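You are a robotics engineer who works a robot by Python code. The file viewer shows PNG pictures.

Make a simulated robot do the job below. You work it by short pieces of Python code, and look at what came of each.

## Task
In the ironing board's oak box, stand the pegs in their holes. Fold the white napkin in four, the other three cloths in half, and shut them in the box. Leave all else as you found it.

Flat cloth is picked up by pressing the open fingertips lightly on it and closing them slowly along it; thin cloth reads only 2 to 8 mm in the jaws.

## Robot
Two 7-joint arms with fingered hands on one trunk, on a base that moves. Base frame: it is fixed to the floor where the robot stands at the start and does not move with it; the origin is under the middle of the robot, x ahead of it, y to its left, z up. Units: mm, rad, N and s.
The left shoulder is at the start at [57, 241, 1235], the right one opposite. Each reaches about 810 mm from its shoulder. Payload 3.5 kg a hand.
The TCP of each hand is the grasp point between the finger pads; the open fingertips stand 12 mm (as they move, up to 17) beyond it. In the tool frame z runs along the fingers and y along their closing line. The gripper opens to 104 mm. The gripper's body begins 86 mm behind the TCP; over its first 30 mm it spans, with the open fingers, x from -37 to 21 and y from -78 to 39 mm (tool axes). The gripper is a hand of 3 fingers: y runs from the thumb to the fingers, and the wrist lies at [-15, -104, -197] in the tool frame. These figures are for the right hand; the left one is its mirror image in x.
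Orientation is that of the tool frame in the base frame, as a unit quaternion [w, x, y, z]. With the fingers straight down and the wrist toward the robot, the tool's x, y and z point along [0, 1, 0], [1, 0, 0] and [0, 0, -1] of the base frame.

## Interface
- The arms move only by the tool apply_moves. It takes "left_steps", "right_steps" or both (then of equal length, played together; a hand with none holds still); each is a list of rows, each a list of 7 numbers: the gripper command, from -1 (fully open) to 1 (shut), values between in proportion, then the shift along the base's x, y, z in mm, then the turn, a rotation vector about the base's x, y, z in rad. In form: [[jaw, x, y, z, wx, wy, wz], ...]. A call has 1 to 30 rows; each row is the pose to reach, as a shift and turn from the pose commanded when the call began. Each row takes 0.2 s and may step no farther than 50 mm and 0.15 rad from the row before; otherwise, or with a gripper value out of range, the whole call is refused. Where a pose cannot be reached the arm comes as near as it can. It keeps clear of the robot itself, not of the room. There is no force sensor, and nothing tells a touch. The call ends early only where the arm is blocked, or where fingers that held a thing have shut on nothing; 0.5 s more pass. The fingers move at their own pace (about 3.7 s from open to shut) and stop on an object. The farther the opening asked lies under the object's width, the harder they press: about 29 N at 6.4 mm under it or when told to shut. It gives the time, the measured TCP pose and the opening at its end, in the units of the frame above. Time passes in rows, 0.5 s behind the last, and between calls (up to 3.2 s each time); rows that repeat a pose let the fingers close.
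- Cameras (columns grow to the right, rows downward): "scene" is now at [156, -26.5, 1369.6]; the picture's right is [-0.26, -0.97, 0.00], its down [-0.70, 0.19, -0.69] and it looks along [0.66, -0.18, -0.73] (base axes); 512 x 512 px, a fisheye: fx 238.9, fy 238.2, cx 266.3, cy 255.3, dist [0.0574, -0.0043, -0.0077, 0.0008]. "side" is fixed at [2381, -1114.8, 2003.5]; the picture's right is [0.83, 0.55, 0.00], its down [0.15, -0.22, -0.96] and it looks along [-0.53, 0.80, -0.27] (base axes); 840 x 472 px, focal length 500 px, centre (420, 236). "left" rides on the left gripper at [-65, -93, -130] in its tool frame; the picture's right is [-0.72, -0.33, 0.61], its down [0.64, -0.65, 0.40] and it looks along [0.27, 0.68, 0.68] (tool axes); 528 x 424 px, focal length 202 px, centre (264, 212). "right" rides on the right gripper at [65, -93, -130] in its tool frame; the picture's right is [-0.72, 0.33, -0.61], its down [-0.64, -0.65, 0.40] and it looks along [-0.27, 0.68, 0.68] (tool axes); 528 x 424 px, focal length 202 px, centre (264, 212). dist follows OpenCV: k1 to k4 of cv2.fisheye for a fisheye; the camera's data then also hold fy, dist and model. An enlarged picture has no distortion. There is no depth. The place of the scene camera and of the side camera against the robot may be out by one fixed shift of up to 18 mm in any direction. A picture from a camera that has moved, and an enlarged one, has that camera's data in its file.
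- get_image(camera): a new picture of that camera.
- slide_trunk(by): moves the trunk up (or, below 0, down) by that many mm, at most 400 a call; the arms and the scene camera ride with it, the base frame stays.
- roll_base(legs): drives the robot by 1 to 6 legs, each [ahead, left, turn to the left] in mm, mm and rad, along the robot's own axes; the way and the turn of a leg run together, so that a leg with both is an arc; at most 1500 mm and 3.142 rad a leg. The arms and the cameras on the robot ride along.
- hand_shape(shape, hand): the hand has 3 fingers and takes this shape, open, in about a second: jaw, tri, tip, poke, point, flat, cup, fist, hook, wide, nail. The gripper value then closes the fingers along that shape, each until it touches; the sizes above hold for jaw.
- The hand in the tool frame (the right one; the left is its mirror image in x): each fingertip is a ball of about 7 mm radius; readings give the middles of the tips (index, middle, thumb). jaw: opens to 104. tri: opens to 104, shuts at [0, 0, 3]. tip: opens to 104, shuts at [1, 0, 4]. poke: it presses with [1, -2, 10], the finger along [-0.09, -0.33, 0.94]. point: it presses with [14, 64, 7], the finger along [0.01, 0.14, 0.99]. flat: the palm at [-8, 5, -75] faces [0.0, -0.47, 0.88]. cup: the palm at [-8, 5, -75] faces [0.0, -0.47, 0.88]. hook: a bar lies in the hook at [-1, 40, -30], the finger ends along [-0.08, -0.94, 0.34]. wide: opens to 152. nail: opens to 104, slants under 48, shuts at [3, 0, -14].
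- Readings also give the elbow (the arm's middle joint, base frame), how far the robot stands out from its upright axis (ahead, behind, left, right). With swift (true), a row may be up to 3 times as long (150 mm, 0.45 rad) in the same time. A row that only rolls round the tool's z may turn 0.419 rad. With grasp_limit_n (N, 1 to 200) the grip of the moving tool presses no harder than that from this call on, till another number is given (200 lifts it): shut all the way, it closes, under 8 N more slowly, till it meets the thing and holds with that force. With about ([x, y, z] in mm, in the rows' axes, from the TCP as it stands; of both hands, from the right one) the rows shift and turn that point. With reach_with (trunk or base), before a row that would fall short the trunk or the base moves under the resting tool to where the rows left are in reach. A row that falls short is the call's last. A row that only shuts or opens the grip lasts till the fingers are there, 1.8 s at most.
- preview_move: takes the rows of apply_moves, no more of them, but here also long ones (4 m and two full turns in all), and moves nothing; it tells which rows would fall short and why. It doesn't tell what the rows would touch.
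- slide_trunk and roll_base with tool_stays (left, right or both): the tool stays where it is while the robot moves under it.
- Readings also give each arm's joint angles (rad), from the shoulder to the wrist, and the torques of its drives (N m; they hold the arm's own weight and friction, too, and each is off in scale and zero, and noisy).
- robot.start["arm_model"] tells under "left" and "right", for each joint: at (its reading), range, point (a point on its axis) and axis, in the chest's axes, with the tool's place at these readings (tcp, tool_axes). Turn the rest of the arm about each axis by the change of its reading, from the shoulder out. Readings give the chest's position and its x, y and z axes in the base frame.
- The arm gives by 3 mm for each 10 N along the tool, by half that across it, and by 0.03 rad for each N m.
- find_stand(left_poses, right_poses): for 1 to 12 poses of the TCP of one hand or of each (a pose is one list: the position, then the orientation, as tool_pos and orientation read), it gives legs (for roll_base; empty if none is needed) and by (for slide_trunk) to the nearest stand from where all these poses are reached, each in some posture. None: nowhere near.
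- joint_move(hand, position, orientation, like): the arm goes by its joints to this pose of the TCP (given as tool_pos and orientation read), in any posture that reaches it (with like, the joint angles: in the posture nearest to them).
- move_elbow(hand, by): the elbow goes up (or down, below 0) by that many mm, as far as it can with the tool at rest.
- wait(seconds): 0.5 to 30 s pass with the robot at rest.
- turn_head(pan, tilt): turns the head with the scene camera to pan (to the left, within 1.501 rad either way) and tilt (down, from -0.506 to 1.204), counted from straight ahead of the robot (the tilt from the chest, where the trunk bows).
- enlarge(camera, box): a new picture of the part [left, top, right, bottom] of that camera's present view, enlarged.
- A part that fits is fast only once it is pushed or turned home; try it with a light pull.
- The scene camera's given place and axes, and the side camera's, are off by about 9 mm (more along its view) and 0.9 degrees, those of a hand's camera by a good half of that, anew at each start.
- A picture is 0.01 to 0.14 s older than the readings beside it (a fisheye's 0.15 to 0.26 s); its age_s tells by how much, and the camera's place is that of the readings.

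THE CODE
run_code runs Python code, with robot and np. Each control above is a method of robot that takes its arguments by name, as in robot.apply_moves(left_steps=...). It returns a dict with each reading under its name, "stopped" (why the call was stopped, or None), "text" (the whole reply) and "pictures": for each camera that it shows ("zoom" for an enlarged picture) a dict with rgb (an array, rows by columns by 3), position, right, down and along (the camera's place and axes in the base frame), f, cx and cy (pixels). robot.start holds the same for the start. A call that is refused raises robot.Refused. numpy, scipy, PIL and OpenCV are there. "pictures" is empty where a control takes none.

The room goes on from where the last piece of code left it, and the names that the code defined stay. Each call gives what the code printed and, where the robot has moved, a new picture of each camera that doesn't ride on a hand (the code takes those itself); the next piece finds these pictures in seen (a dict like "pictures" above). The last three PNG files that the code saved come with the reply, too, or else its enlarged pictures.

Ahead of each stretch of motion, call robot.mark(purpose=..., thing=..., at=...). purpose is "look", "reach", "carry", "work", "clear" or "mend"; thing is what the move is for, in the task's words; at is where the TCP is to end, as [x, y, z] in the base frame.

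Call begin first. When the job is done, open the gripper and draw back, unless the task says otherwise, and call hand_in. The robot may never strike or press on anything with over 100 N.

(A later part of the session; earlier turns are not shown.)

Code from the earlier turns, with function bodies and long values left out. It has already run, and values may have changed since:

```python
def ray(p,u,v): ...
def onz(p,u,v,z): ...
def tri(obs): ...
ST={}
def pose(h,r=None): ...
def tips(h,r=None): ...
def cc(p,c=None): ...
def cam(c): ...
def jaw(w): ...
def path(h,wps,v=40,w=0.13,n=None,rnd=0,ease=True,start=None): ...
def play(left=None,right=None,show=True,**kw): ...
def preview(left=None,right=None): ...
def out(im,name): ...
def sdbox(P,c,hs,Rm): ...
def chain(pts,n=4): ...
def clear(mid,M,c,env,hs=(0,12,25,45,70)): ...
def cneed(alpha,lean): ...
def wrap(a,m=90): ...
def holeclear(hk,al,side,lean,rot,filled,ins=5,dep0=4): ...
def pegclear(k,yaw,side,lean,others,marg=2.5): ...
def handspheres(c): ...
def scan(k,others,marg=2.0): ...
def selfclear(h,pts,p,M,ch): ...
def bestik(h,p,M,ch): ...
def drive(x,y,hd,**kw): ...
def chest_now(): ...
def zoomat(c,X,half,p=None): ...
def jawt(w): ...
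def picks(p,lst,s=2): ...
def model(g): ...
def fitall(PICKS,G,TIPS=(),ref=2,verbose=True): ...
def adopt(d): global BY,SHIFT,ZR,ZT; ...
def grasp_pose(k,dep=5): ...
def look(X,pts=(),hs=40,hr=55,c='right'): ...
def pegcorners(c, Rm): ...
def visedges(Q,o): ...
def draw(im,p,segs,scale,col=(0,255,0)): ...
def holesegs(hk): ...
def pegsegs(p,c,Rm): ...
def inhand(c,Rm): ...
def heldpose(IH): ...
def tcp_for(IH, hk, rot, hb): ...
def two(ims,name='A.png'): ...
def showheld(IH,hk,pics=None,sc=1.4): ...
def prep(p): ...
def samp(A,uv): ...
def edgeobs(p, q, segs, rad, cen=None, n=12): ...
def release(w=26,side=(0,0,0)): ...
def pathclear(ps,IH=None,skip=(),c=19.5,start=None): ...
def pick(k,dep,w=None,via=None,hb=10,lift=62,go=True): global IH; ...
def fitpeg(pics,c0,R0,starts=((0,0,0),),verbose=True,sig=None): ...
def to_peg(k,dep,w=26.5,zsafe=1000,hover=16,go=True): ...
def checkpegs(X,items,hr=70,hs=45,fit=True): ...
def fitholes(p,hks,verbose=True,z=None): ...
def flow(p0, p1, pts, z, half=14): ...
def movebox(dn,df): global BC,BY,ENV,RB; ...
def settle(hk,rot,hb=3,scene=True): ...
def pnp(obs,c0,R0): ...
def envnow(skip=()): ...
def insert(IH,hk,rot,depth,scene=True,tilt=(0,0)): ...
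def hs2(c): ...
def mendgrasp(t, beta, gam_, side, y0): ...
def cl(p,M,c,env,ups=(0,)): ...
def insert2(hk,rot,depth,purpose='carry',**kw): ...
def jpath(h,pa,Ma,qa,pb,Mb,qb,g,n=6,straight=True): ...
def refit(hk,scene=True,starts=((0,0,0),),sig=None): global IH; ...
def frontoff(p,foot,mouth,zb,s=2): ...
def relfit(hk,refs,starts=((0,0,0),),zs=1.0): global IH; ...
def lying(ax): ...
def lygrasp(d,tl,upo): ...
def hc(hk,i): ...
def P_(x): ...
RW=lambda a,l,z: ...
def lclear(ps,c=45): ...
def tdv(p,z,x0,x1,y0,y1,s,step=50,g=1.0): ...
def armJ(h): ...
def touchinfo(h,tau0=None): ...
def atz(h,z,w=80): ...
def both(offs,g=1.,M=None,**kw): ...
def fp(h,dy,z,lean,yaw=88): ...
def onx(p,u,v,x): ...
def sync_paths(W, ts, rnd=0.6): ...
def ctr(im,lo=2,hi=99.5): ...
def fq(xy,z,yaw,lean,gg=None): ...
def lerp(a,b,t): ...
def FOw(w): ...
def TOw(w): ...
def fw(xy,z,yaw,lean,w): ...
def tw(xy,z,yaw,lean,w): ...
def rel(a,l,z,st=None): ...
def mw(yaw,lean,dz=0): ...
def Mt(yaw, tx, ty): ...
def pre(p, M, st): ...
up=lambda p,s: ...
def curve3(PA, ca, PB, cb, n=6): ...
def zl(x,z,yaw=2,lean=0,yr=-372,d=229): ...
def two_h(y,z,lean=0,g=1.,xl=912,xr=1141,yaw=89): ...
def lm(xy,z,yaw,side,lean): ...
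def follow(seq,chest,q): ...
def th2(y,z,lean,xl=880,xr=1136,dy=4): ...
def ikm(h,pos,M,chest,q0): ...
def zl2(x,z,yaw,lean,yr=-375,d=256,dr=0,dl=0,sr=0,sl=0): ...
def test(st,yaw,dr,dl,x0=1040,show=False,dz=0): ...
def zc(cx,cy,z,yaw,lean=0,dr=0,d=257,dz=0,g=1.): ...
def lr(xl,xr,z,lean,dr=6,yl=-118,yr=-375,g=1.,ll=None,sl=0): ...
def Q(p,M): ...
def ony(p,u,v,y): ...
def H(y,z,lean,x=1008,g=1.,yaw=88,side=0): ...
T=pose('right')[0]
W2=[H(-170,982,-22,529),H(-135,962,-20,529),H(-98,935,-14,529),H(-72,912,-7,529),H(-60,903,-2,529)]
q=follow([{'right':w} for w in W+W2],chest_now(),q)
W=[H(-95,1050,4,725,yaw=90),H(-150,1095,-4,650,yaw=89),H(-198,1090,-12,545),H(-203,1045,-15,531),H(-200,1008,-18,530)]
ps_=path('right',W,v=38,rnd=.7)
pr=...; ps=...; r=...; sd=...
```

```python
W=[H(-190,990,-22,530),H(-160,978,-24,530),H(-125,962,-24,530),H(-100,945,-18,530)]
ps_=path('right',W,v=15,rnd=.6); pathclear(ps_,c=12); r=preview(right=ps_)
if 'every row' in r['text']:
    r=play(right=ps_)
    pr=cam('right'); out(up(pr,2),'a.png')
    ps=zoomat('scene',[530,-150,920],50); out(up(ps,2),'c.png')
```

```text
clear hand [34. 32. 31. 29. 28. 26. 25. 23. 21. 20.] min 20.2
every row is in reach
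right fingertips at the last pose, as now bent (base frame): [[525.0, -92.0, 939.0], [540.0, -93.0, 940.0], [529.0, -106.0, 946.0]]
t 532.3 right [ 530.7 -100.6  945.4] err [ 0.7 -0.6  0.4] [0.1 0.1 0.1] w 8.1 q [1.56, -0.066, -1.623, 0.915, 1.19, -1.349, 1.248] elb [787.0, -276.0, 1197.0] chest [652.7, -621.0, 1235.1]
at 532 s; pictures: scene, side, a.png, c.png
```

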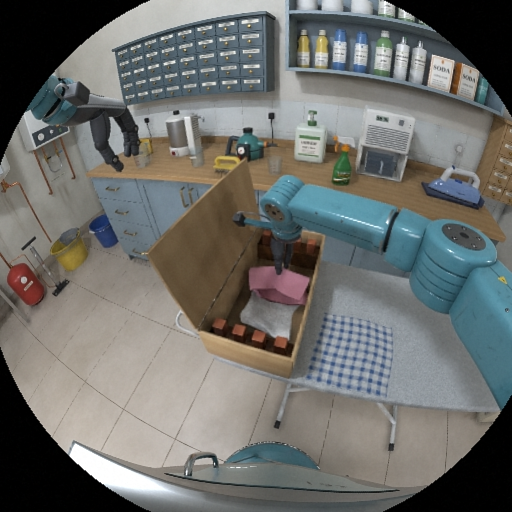

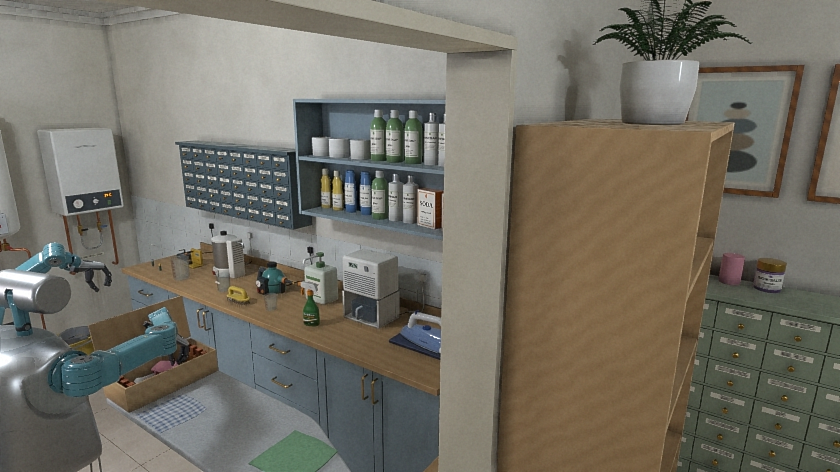

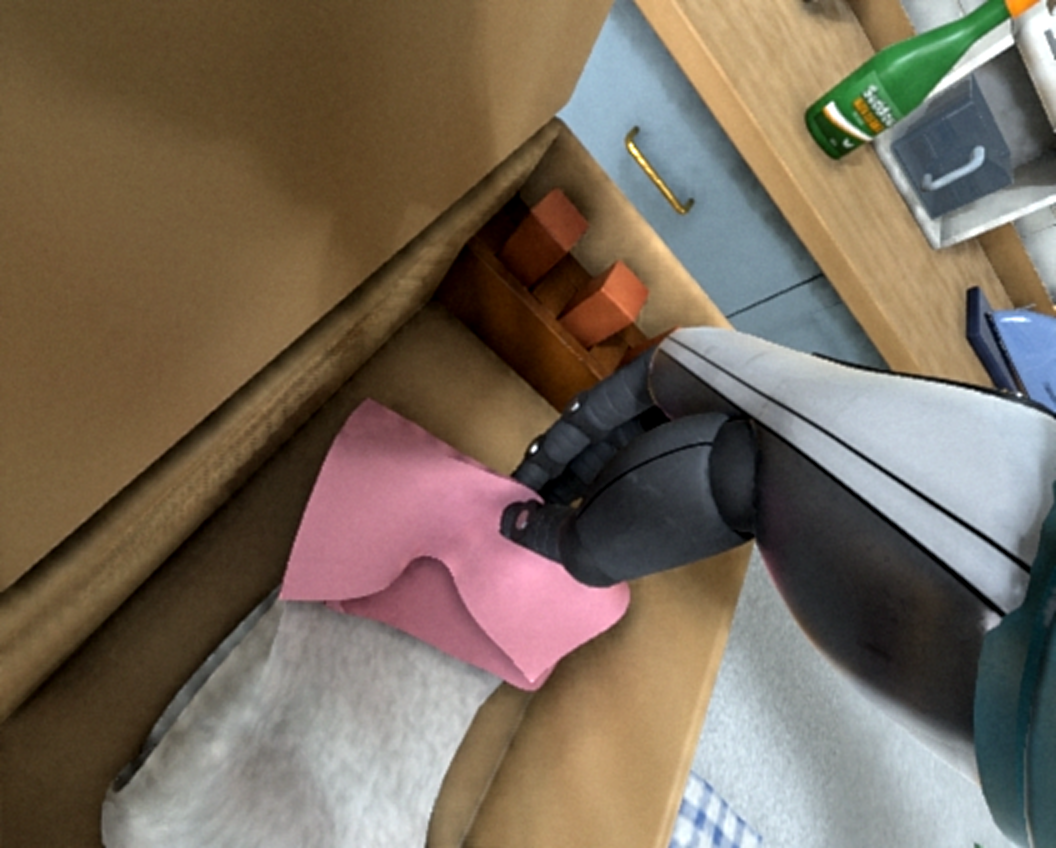

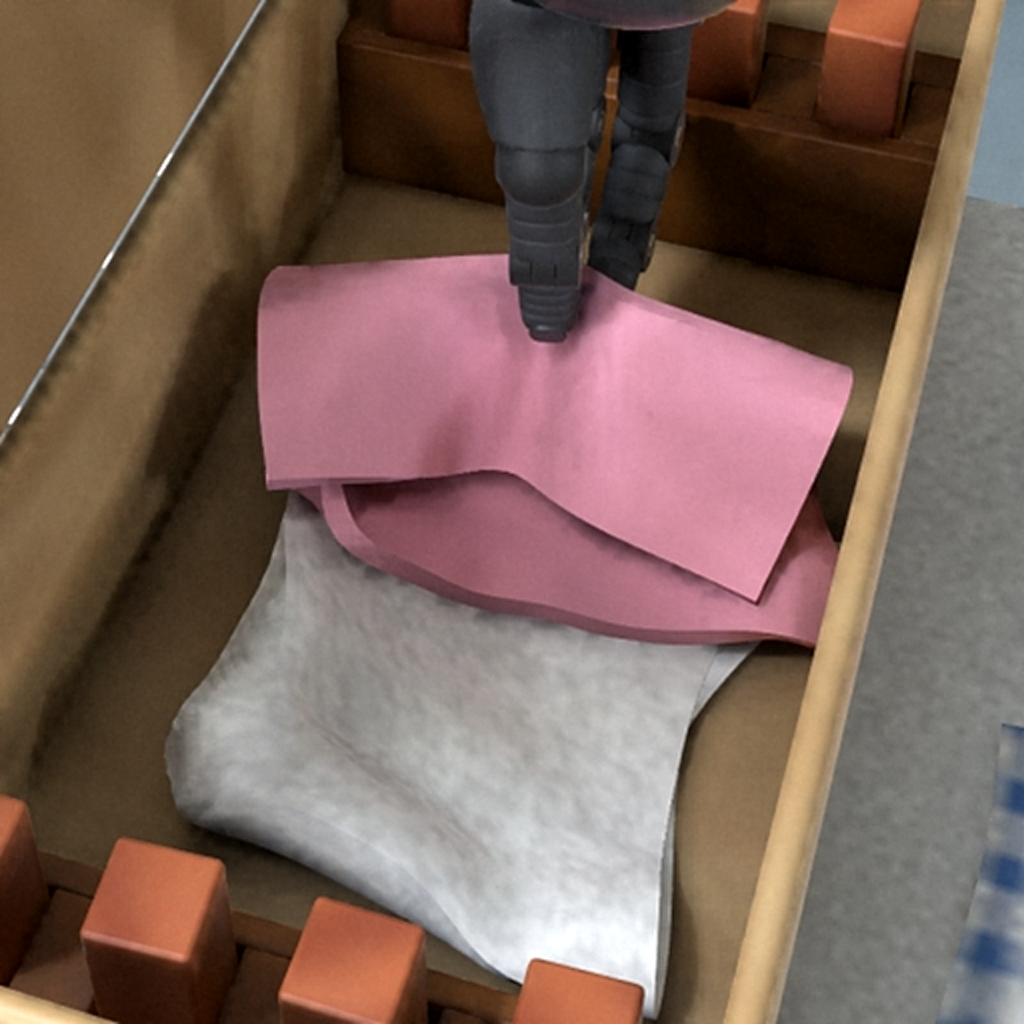

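```python
for z in (908,920,935):
  for y in (-50,-58,-66):
    for lean in (0,8,16):
        p=H(y,z,lean,530,side=0); 
        c=[min((sdbox(s[:,:3]@p[1].T+p[0],*e)-s[:,3]).min() for e in envnow()) for s in(handspheres(12),handspheres(19))]
        print(z,y,lean,np.round(c,0),end=' | ')
    print()
for u,v in[(325,490),(380,560),(500,607),(640,635),(815,640)]: print([onz(cc(ps),u/2,v/2,z).round(0) for z in(897,915)])
print(tri([(cc(ps),134,244),(cc(pr),141,300)]),tri([(cc(ps),379,301),(cc(pr),266,342)]))
```

```text
908 -50 0 [ -7. -10.] | 908 -50 8 [-2. -6.] | 908 -50 16 [ 2. -2.] | 
908 -58 0 [-1. -4.] | 908 -58 8 [5. 0.] | 908 -58 16 [2. 2.] | 
908 -66 0 [7. 2.] | 908 -66 8 [6. 6.] | 908 -66 16 [3. 3.] | 
920 -50 0 [-1. -8.] | 920 -50 8 [ 2. -3.] | 920 -50 16 [ 4. -1.] | 
920 -58 0 [ 6. -0.] | 920 -58 8 [8. 4.] | 920 -58 16 [5. 5.] | 
920 -66 0 [10.  7.] | 920 -66 8 [8. 8.] | 920 -66 16 [5. 5.] | 
935 -50 0 [-1. -5.] | 935 -50 8 [4. 0.] | 935 -50 16 [7. 3.] | 
935 -58 0 [7. 2.] | 935 -58 8 [10.  7.] | 935 -58 16 [7. 7.] | 
935 -66 0 [13. 10.] | 935 -66 8 [10. 10.] | 935 -66 16 [7. 7.] | 
[array([ 480., -144.,  897.]), array([ 485., -158.,  915.])]
[array([ 500., -162.,  897.]), array([ 505., -175.,  915.])]
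[array([ 533., -168.,  897.]), array([ 537., -180.,  915.])]
[array([ 569., -166.,  897.]), array([ 570., -179.,  915.])]
[array([ 610., -156.,  897.]), array([ 610., -169.,  915.])]
(array([ 475.83, -171.86,  929.53]), array([0.15, 0.15])) (array([ 594.82, -156.99,  907.42]), array([0.49, 0.49]))
at 532 s; pictures: none, as the robot has not moved
```

```python
W=[H(-76,932,-8,530),H(-63,920,3,530),H(-67,906,3,530)]
ps_=path('right',W,v=13,w=.08,rnd=.4); pathclear(ps_,c=12); r=preview(right=ps_)
if 'every row' in r['text']:
    r=play(right=ps_)
    robot.mark(purpose='clear',thing='pink cloth',at=[560.,-85.,1030.])
    W=[H(-68,906,3,530,jaw(16)),H(-70,908,3,530,jaw(24)),H(-71,940,2,531,jaw(26)),H(-80,1000,0,540,jaw(28)),H(-95,1040,0,570,jaw(30))]
    o=sync_paths({'right':W},[2,4,7,10,13],rnd=.4); pathclear(o['right'],c=20)
    r=play(**o)
    pr=cam('right'); out(up(pr,2),'a.png')
    ps=zoomat('scene',[530,-130,910],50); out(up(ps,2),'c.png')
```

```text
clear hand [20. 18. 16. 14. 12.  9.  8.  7.] min 7.2
every row is in reach
right fingertips at the last pose, as now bent (base frame): [[525.0, -58.0, 904.0], [540.0, -59.0, 905.0], [529.0, -73.0, 905.0]]
t 534.2 right [530.1 -67.9 906.8] err [ 0.1 -0.9  0.8] [-0.   0.1  0.1] w 8.1 q [1.407, -0.033, -1.628, 1.073, 0.644, -1.292, 1.503] elb [798.0, -282.0, 1151.0] chest [652.5, -620.9, 1235.0]
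clear hand [ 4.  4.  5.  7.  9. 12. 16. 23. 30. 40. 54. 66. 67.] min 3.8
t 537.2 right [ 570.1  -96.2 1040.5] err [ 0.1 -1.2  0.5] [0.2 0.1 0.2] w 30.4 q [1.609, 0.166, -1.464, 1.466, 0.848, -1.595, 1.463] elb [855.0, -259.0, 1215.0] chest [652.6, -620.8, 1234.7]
at 537 s; pictures: scene, side, a.png, c.png
```

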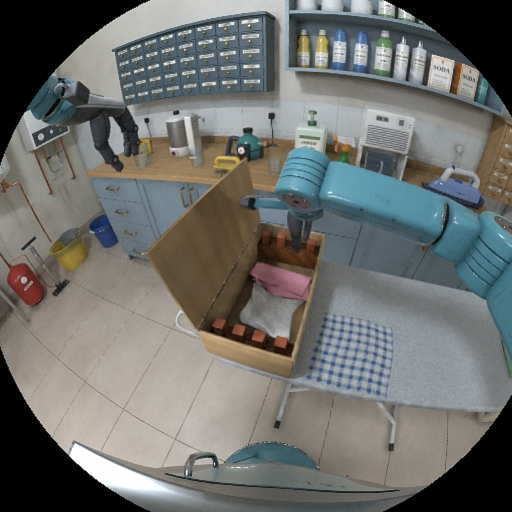

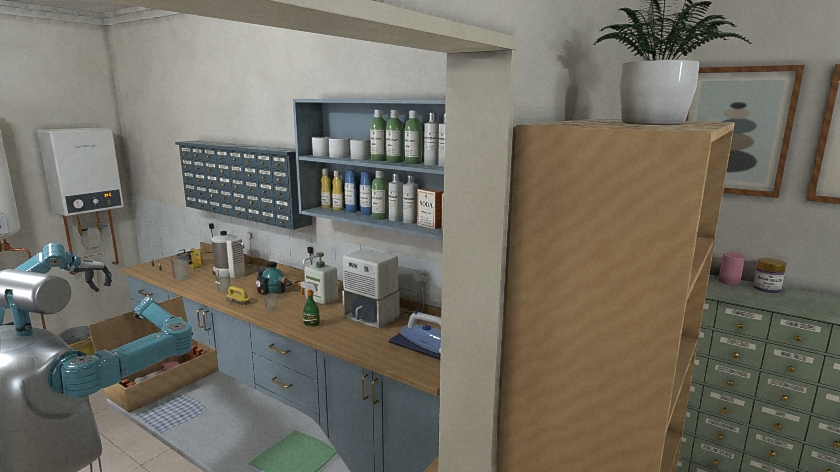

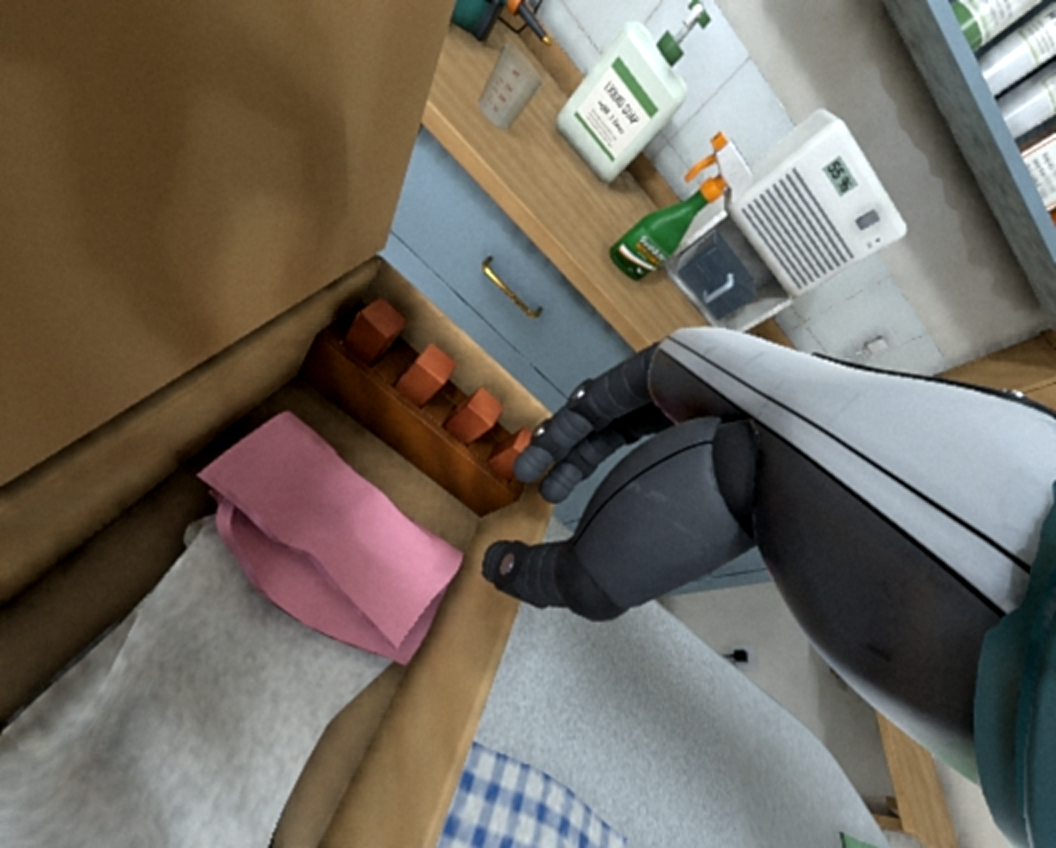

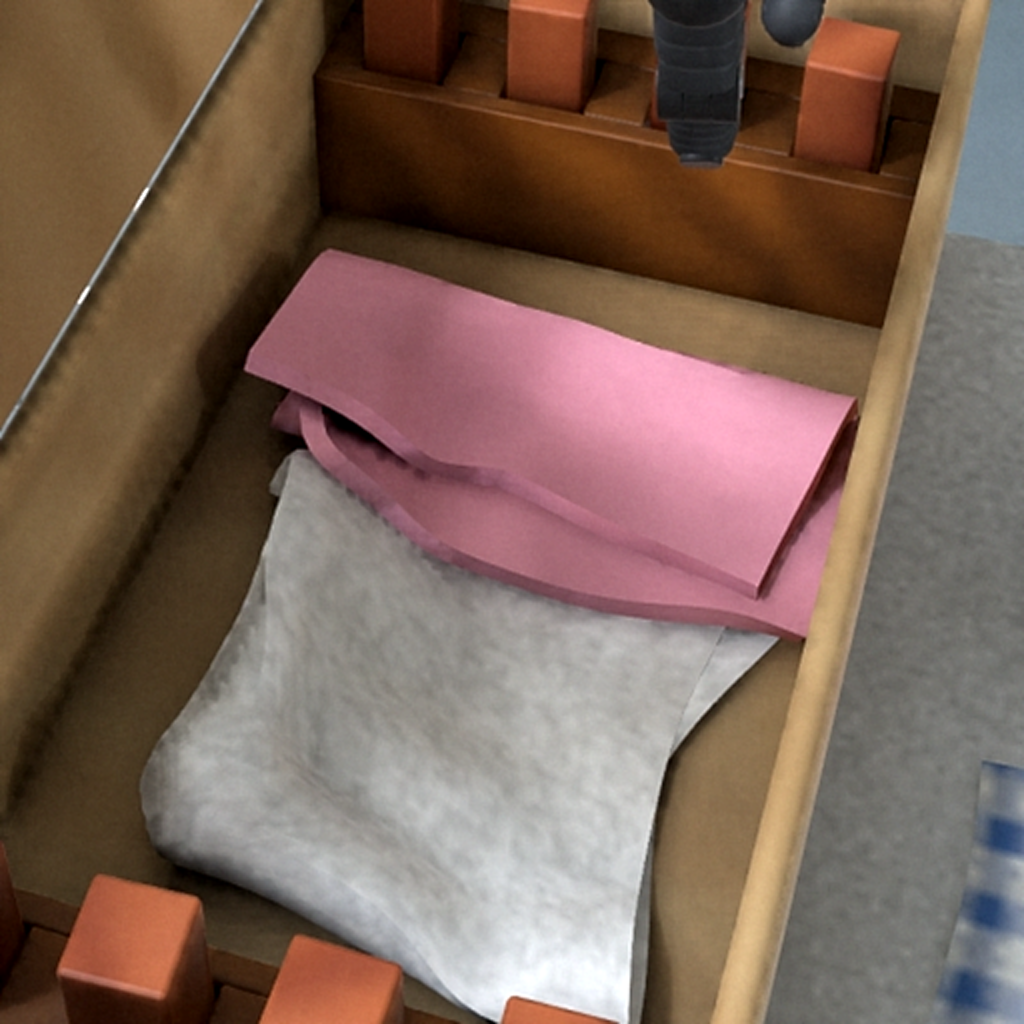

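```python
z2=zoomat('right',[480,-120,915],40); out(up(z2,2),'a.png')
z3=zoomat('scene',[480,-120,915],20); out(up(z3,2),'b.png')
for n,obs in {'topL corner':[(cc(ps),123,184),(cc(pr),99,238)],'topR corner':[(cc(ps),379,295),(cc(pr),198.5,323.5)],'spineL':[(cc(ps),165,125),(cc(pr),144,205.5)],'spineR':[(cc(ps),427,199),(cc(pr),231,277)]}.items():
    X,e=tri(obs); print(n,X.round(0),e.round(0))
print(curve3(cc(ps),np.array([(305,405),(318,445),(370,492),(440,548),(540,585),(650,607),(740,618)])/2,cc(pr),np.array([(218,495),(218,530),(245,572),(290,612),(340,640),(405,664)])/2))
print(curve3(cc(ps),np.array([(290,385),(350,410),(420,462),(500,480),(600,525),(700,568)])/2,cc(pr),np.array([(199,476),(235,503),(270,537),(310,553),(345,592),(397,647)])/2))
```

```text
topL corner [ 456. -116.  921.] [1. 1.]
topR corner [ 597. -134.  899.] [0. 0.]
spineL [459. -53. 905.] [0. 0.]
spineR [611. -63. 898.] [0. 0.]
[[ 478.5 -132.8  931.5    0. ]
 [ 481.2 -132.4  916.4    0. ]
 [ 496.5 -137.7  908.8    0.2]
 [ 515.9 -140.5  896.     0. ]
 [ 543.2 -143.7  894.2    0.1]
 [ 571.8 -143.6  895.4    0.4]
 [ 594.  -141.   895.5    0.1]]
[[ 468.6 -116.9  919.1    0.1]
 [ 485.9 -119.5  917.4    0.2]
 [ 503.9 -117.4  899.9    0.2]
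 [ 524.9 -113.9  895.3    0.2]
 [ 553.7 -122.3  896.1    0.4]
 [ 581.4 -129.9  897.2    0.3]]
at 537 s; pictures: a.png, b.png
```

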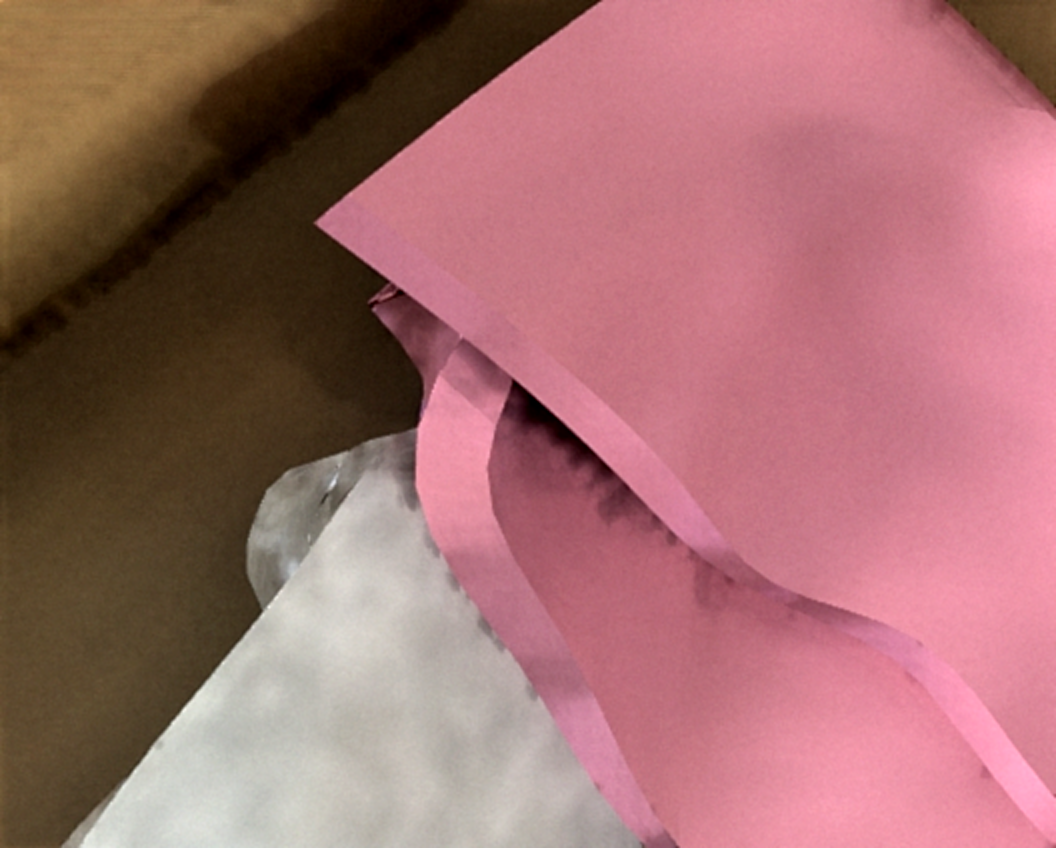

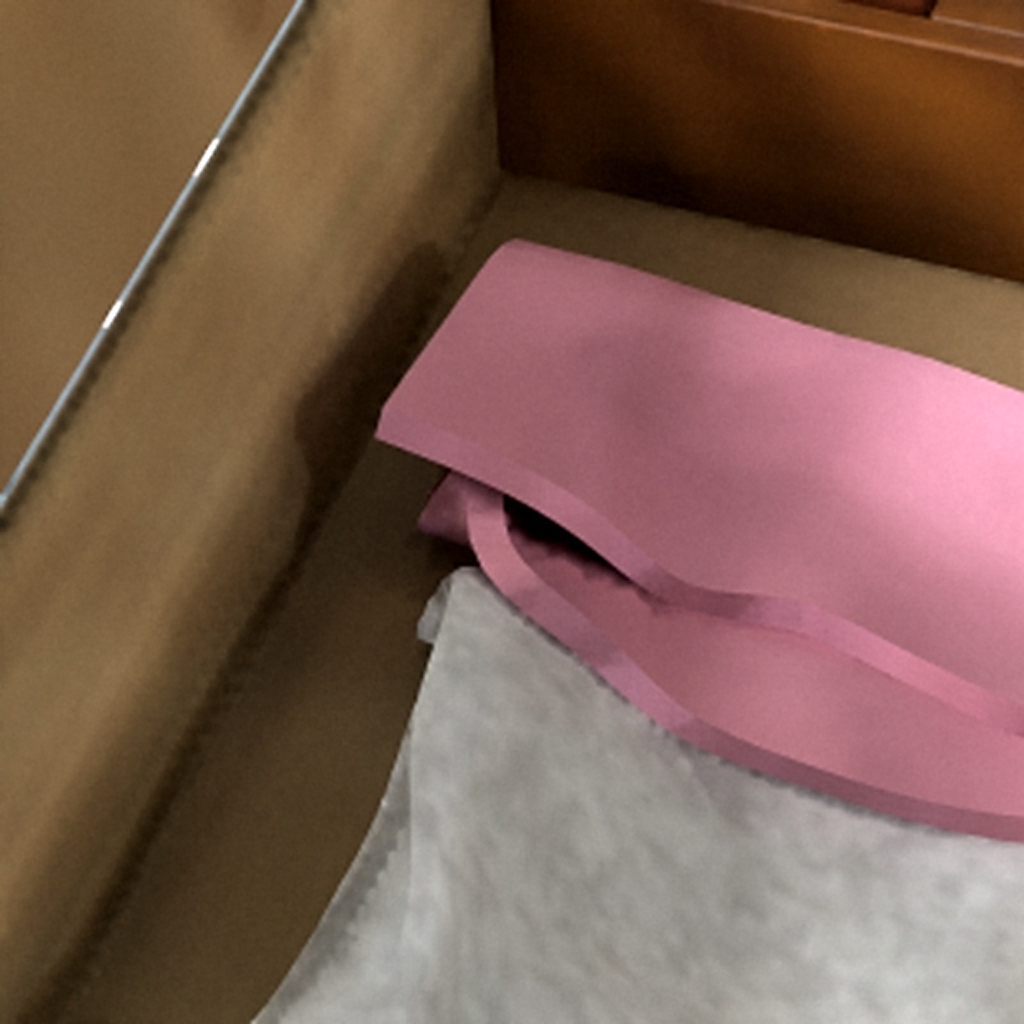

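```python
robot.mark(purpose='work',thing='pink cloth',at=[540.,-134.,905.])
W=[fw([540,-101],960,88,-10,14),fw([534,-102],912,88,-14,10),fw([534,-102],902.5,88,-14,10)]
o=sync_paths({'right':W},[3,6,9],rnd=.4); pathclear(o['right'],c=14)
tau0=np.array(ST['right_joint torques'])
r=play(**o); e=touchinfo('right')
zr=zoomat('right',[530,-110,900],70); out(up(zr,2),'a.png')
```

```text
clear hand [63. 52. 37. 28. 23. 19. 18. 18. 17.] min 17.4
t 539.3 right [ 533.3 -114.7  910.6] err [-0.31 -1.5   0.98] [-0.   0.3 -0. ] w 9.2 q [1.4, -0.016, -1.494, 1.073, 0.899, -1.403, 1.342] elb [803.0, -280.0, 1152.0] chest [652.6, -620.9, 1234.9]
right cmd z 909.6 err 0.98 tips z [904.4 903.5 911.7]
at 539 s; pictures: scene, side, a.png
```

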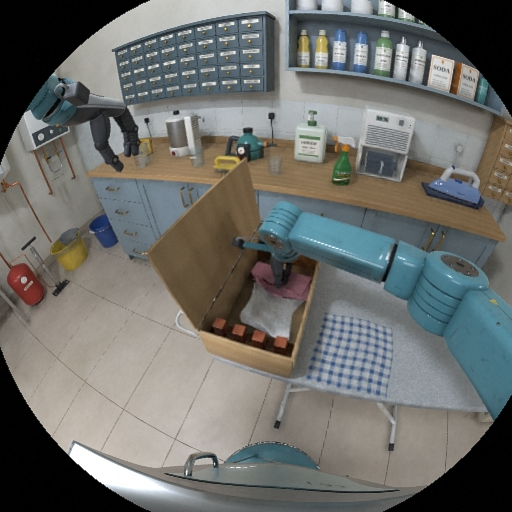

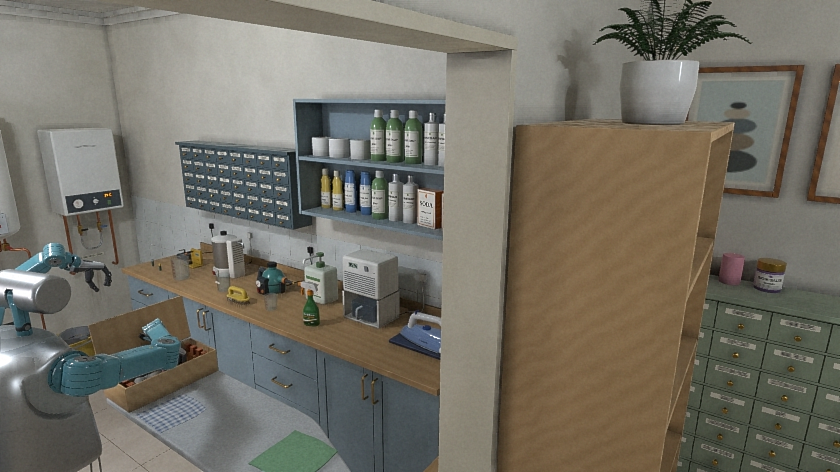

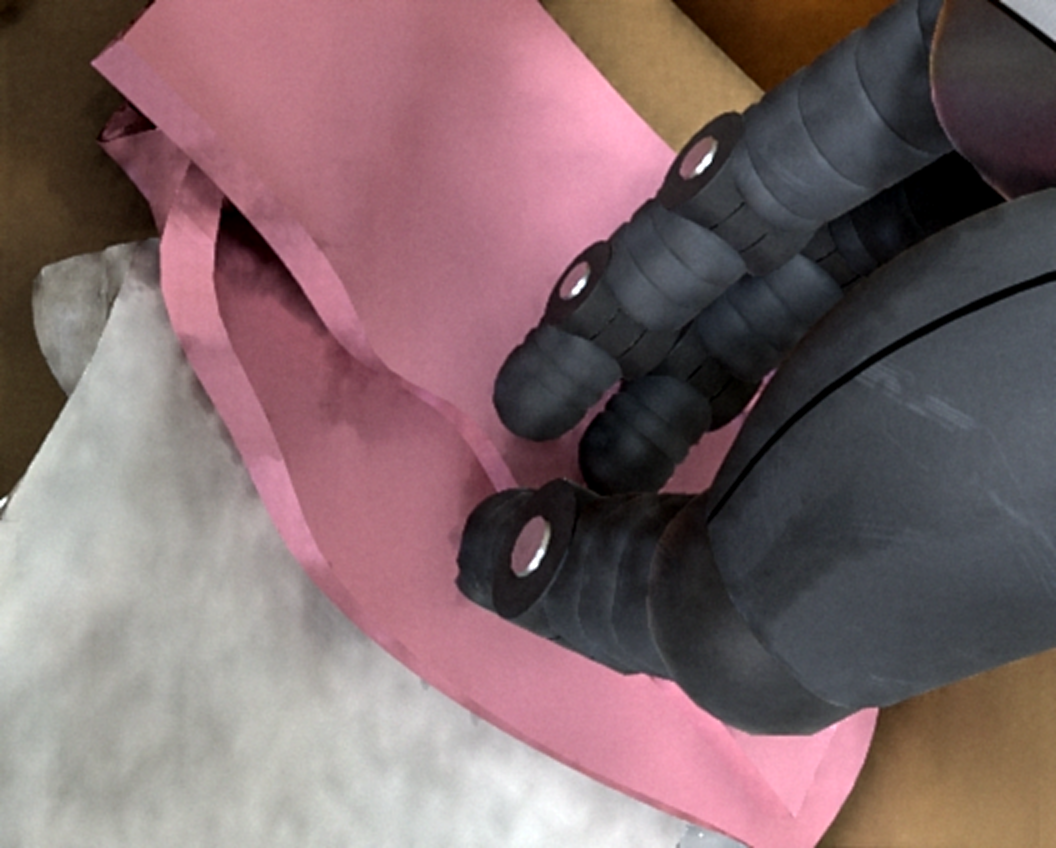

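```python
W=[fw([534,-102],899.8,88,-14,10),fw([534,-102],899.6,88,-14,10)]
r=play(right=W,show=False); e=touchinfo('right')
W=[fw([540,-120],901,88,-14,10),fw([540,-120],915,88,-14,10),fw([552,-122],990,90,-8,14),fw([590,-140],1045,96,0,20)]
o=sync_paths({'right':W},[5,7.5,11,14],rnd=.25); pathclear(o['right'],c=14)
r=play(**o)
pr=cam('right'); out(up(pr,2),'a.png')
ps=zoomat('scene',[530,-130,910],50); out(up(ps,2),'c.png')
```

```text
right cmd z 906.7 err 1.18 tips z [901.7 900.8 907.6]
clear hand [17. 19. 20. 22. 23. 24. 26. 31. 39. 48. 53. 52. 60. 64.] min 17.1
t 543.2 right [ 592.4 -158.5 1049.9] err [ 0.56 -1.    0.7 ] [-0.1  0.1  0.1] w 19.1 q [1.606, 0.304, -1.443, 1.822, 0.883, -1.669, 1.506] elb [897.0, -257.0, 1215.1] chest [652.4, -620.8, 1234.7]
at 543 s; pictures: scene, side, a.png, c.png
```

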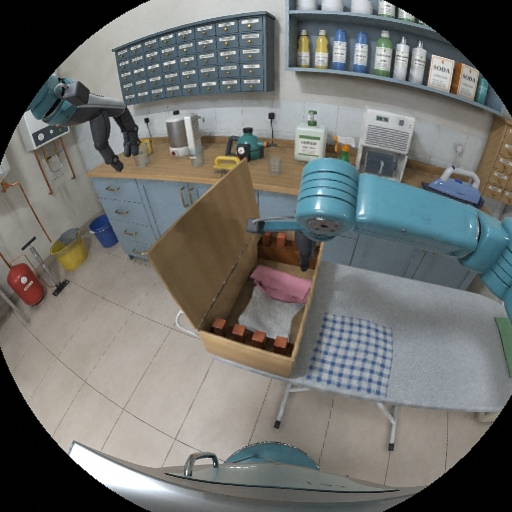

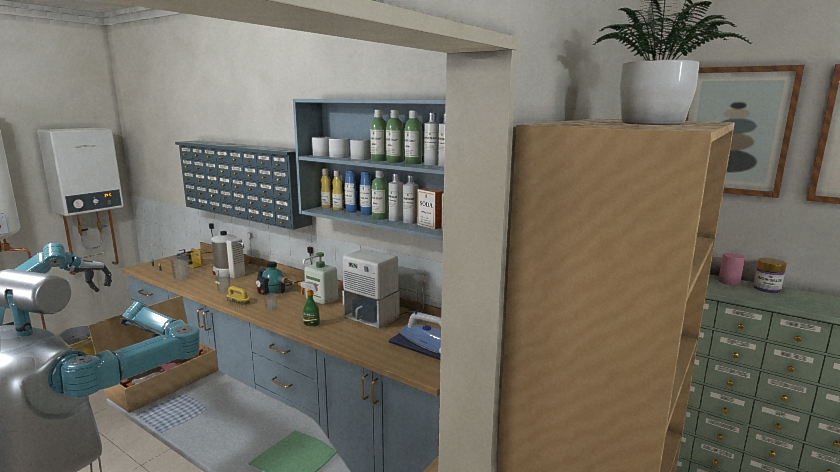

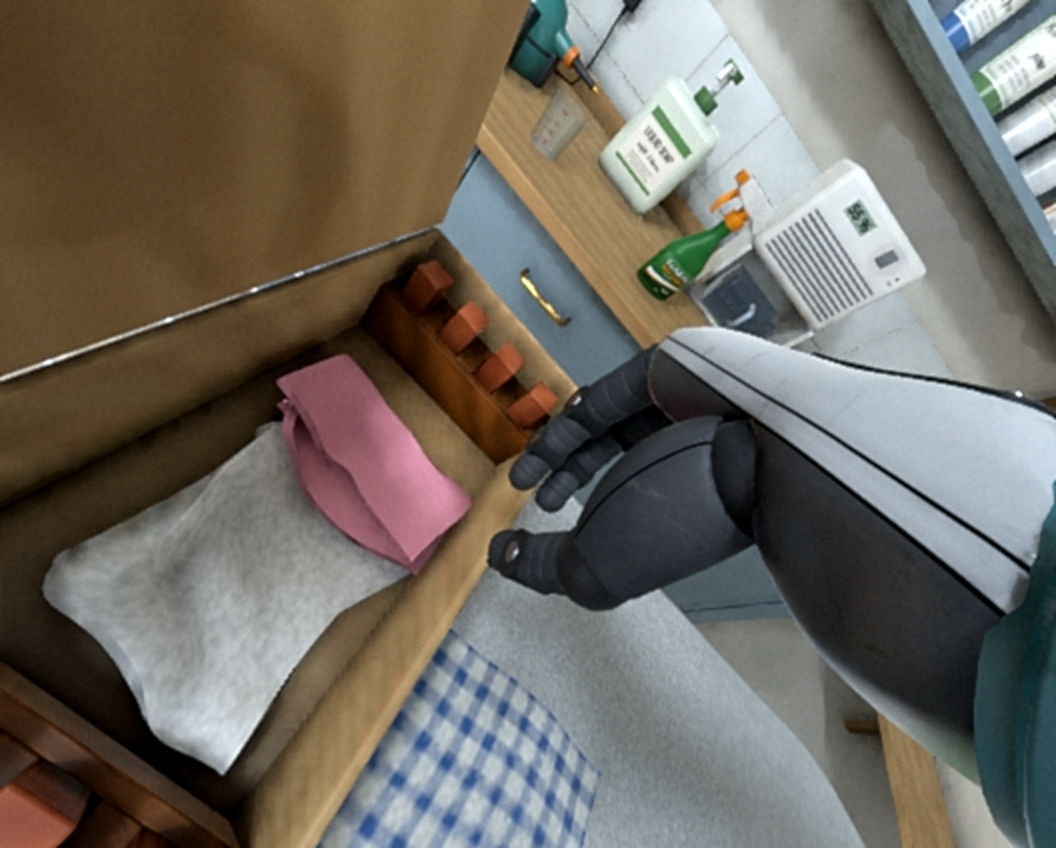

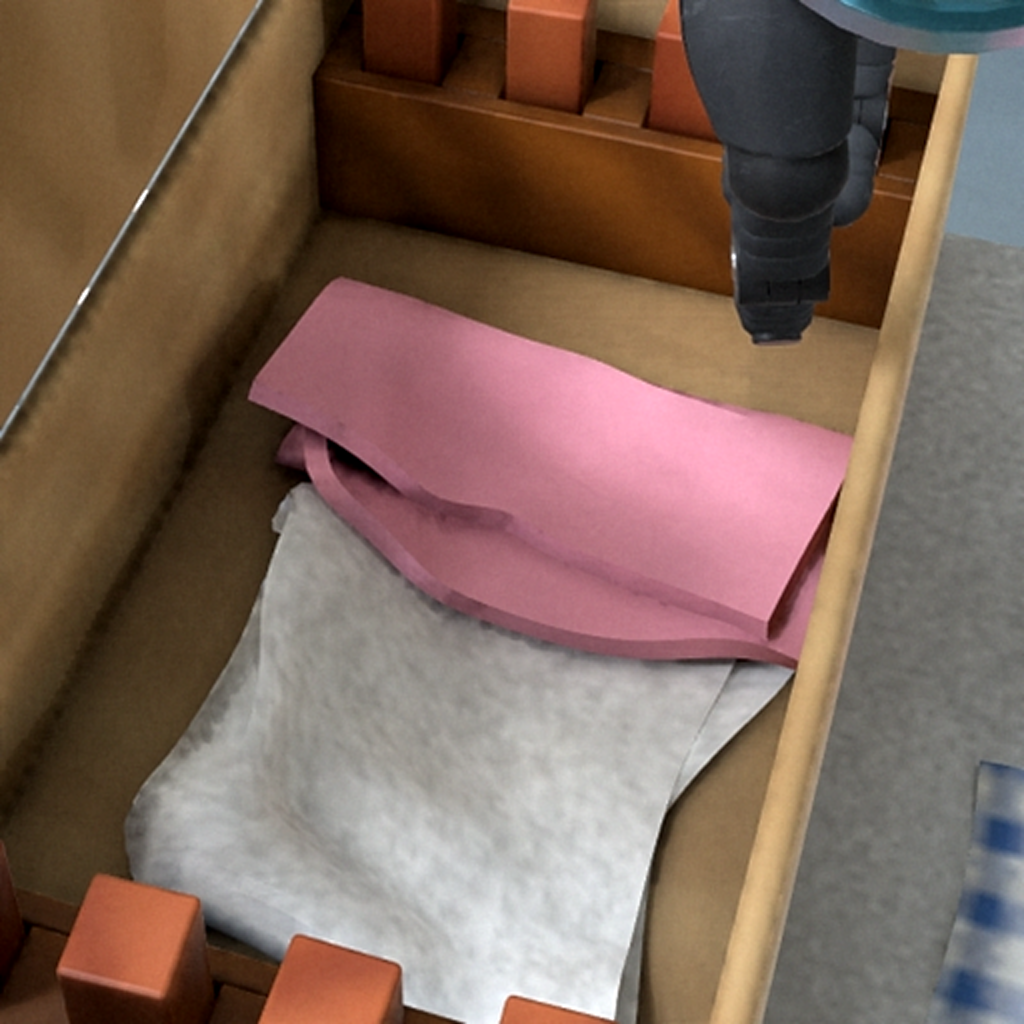

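```python
for n,obs in {'spineL':[(cc(ps),171,139),(cc(pr),173,176.5)],'topL':[(cc(ps),124,199),(cc(pr),138,191)],'topR':[(cc(ps),384,317),(cc(pr),205,282)]}.items():
    X,e=tri(obs); print(n,X.round(0),e.round(0))
print([onz(cc(ps),u/2,v/2,901).round(0) for u,v in[(450,312),(570,350),(700,398),(850,435)]])
robot.mark(purpose='work',thing='pink cloth',at=[538.,-112.,912.])
W=[fw([550,-85],990,90,-8,12),fw([536,-76],935,88,-13,10),fw([536,-76],912,88,-13,10)]
o=sync_paths({'right':W},[3,6,9],rnd=.4); pathclear(o['right'],c=14)
r=play(**o)
zr=zoomat('right',[520,-90,900],70); out(up(zr,2),'a.png'); print(tips('right'))
```

```text
spineL [464. -60. 903.] [1. 1.]
topL [ 460. -126.  921.] [0. 0.]
topR [ 602. -149.  902.] [0. 0.]
[array([497., -63., 901.]), array([533., -68., 901.]), array([571., -76., 901.]), array([612., -78., 901.])]
clear hand [60. 53. 56. 42. 32. 24. 22. 20. 20.] min 19.9
t 545.3 right [535.5 -88.5 919.2] err [-0.1  -1.17  0.27] [0.  0.1 0. ] w 11.3 q [1.429, -0.049, -1.492, 0.948, 0.92, -1.36, 1.262] elb [793.0, -280.0, 1162.0] chest [652.5, -620.8, 1234.6]
[[ 530.27  -77.25  912.45]
 [ 547.27  -77.53  912.86]
 [ 535.16 -101.37  918.99]]
at 545 s; pictures: scene, side, a.png
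```

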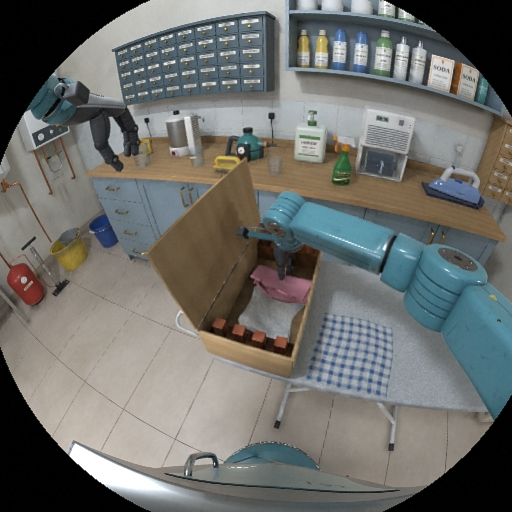

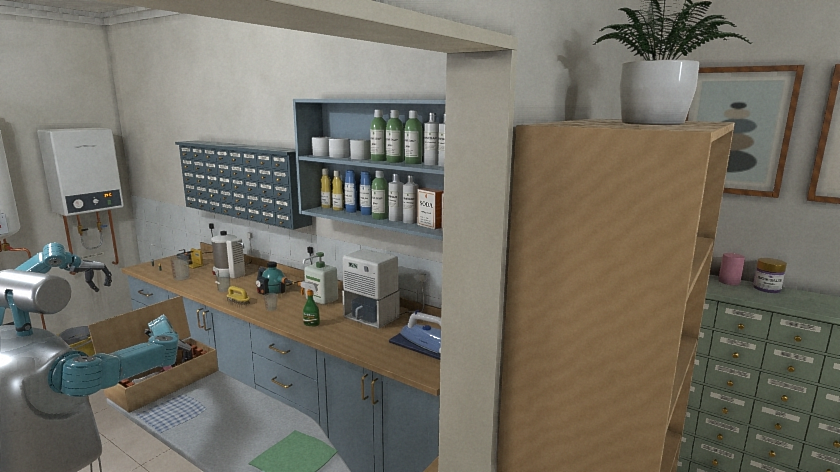

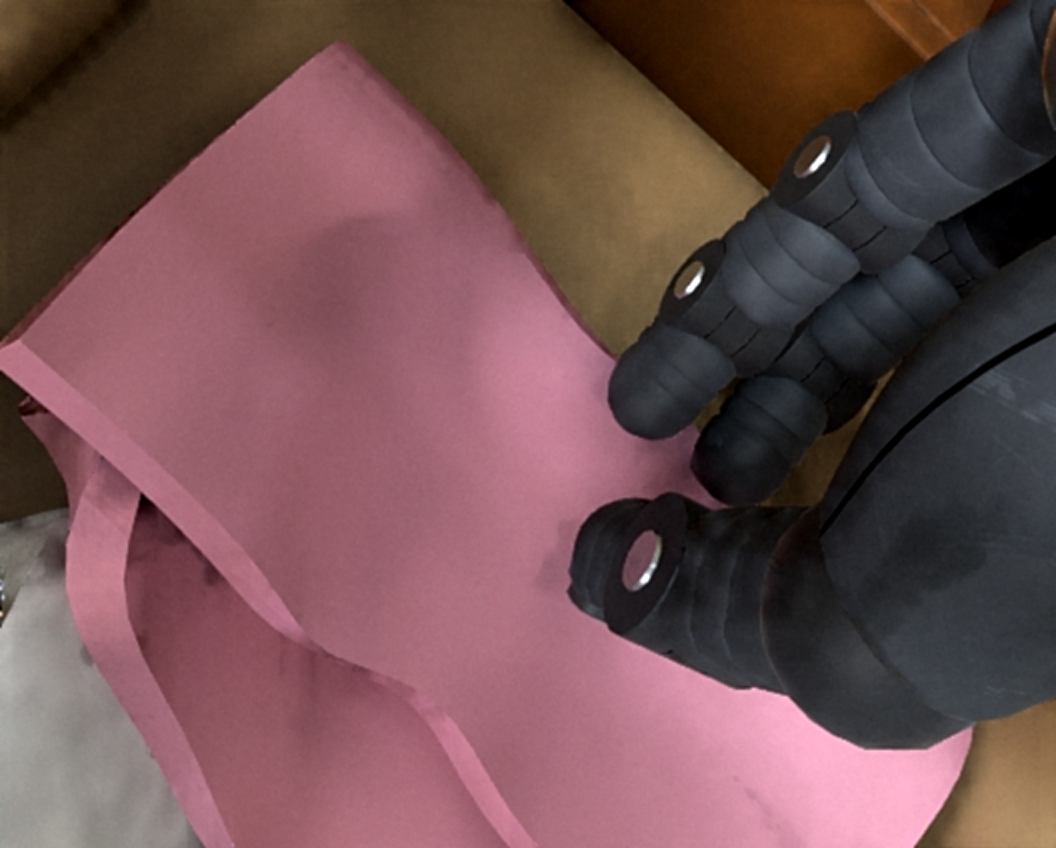

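```python
ps0=zoomat('scene',[530,-130,910],36)
W=[fw([536,-76],904.8,88,-13,10),fw([536,-88],904.6,88,-13,10)]
o=sync_paths({'right':W},[3,8],rnd=.2)
r=play(**o); print(tips('right'))
ps=zoomat('scene',[530,-130,910],36); two([up(ps0,1.5),up(ps,1.5)],'c.png')
zr=zoomat('right',[520,-110,900],80); out(up(zr,2),'a.png')
```

```text
t 547.4 right [ 535.8 -100.   912.2] err [ 0.2  -0.67  0.67] [0.  0.1 0. ] w 11.5 q [1.41, -0.028, -1.499, 1.018, 0.899, -1.375, 1.309] elb [800.0, -280.0, 1156.0] chest [652.6, -620.8, 1234.6]
[[ 530.4   -87.84  905.35]
 [ 547.47  -88.89  905.11]
 [ 535.46 -112.87  911.99]]
at 548 s; pictures: scene, side, c.png, a.png
```

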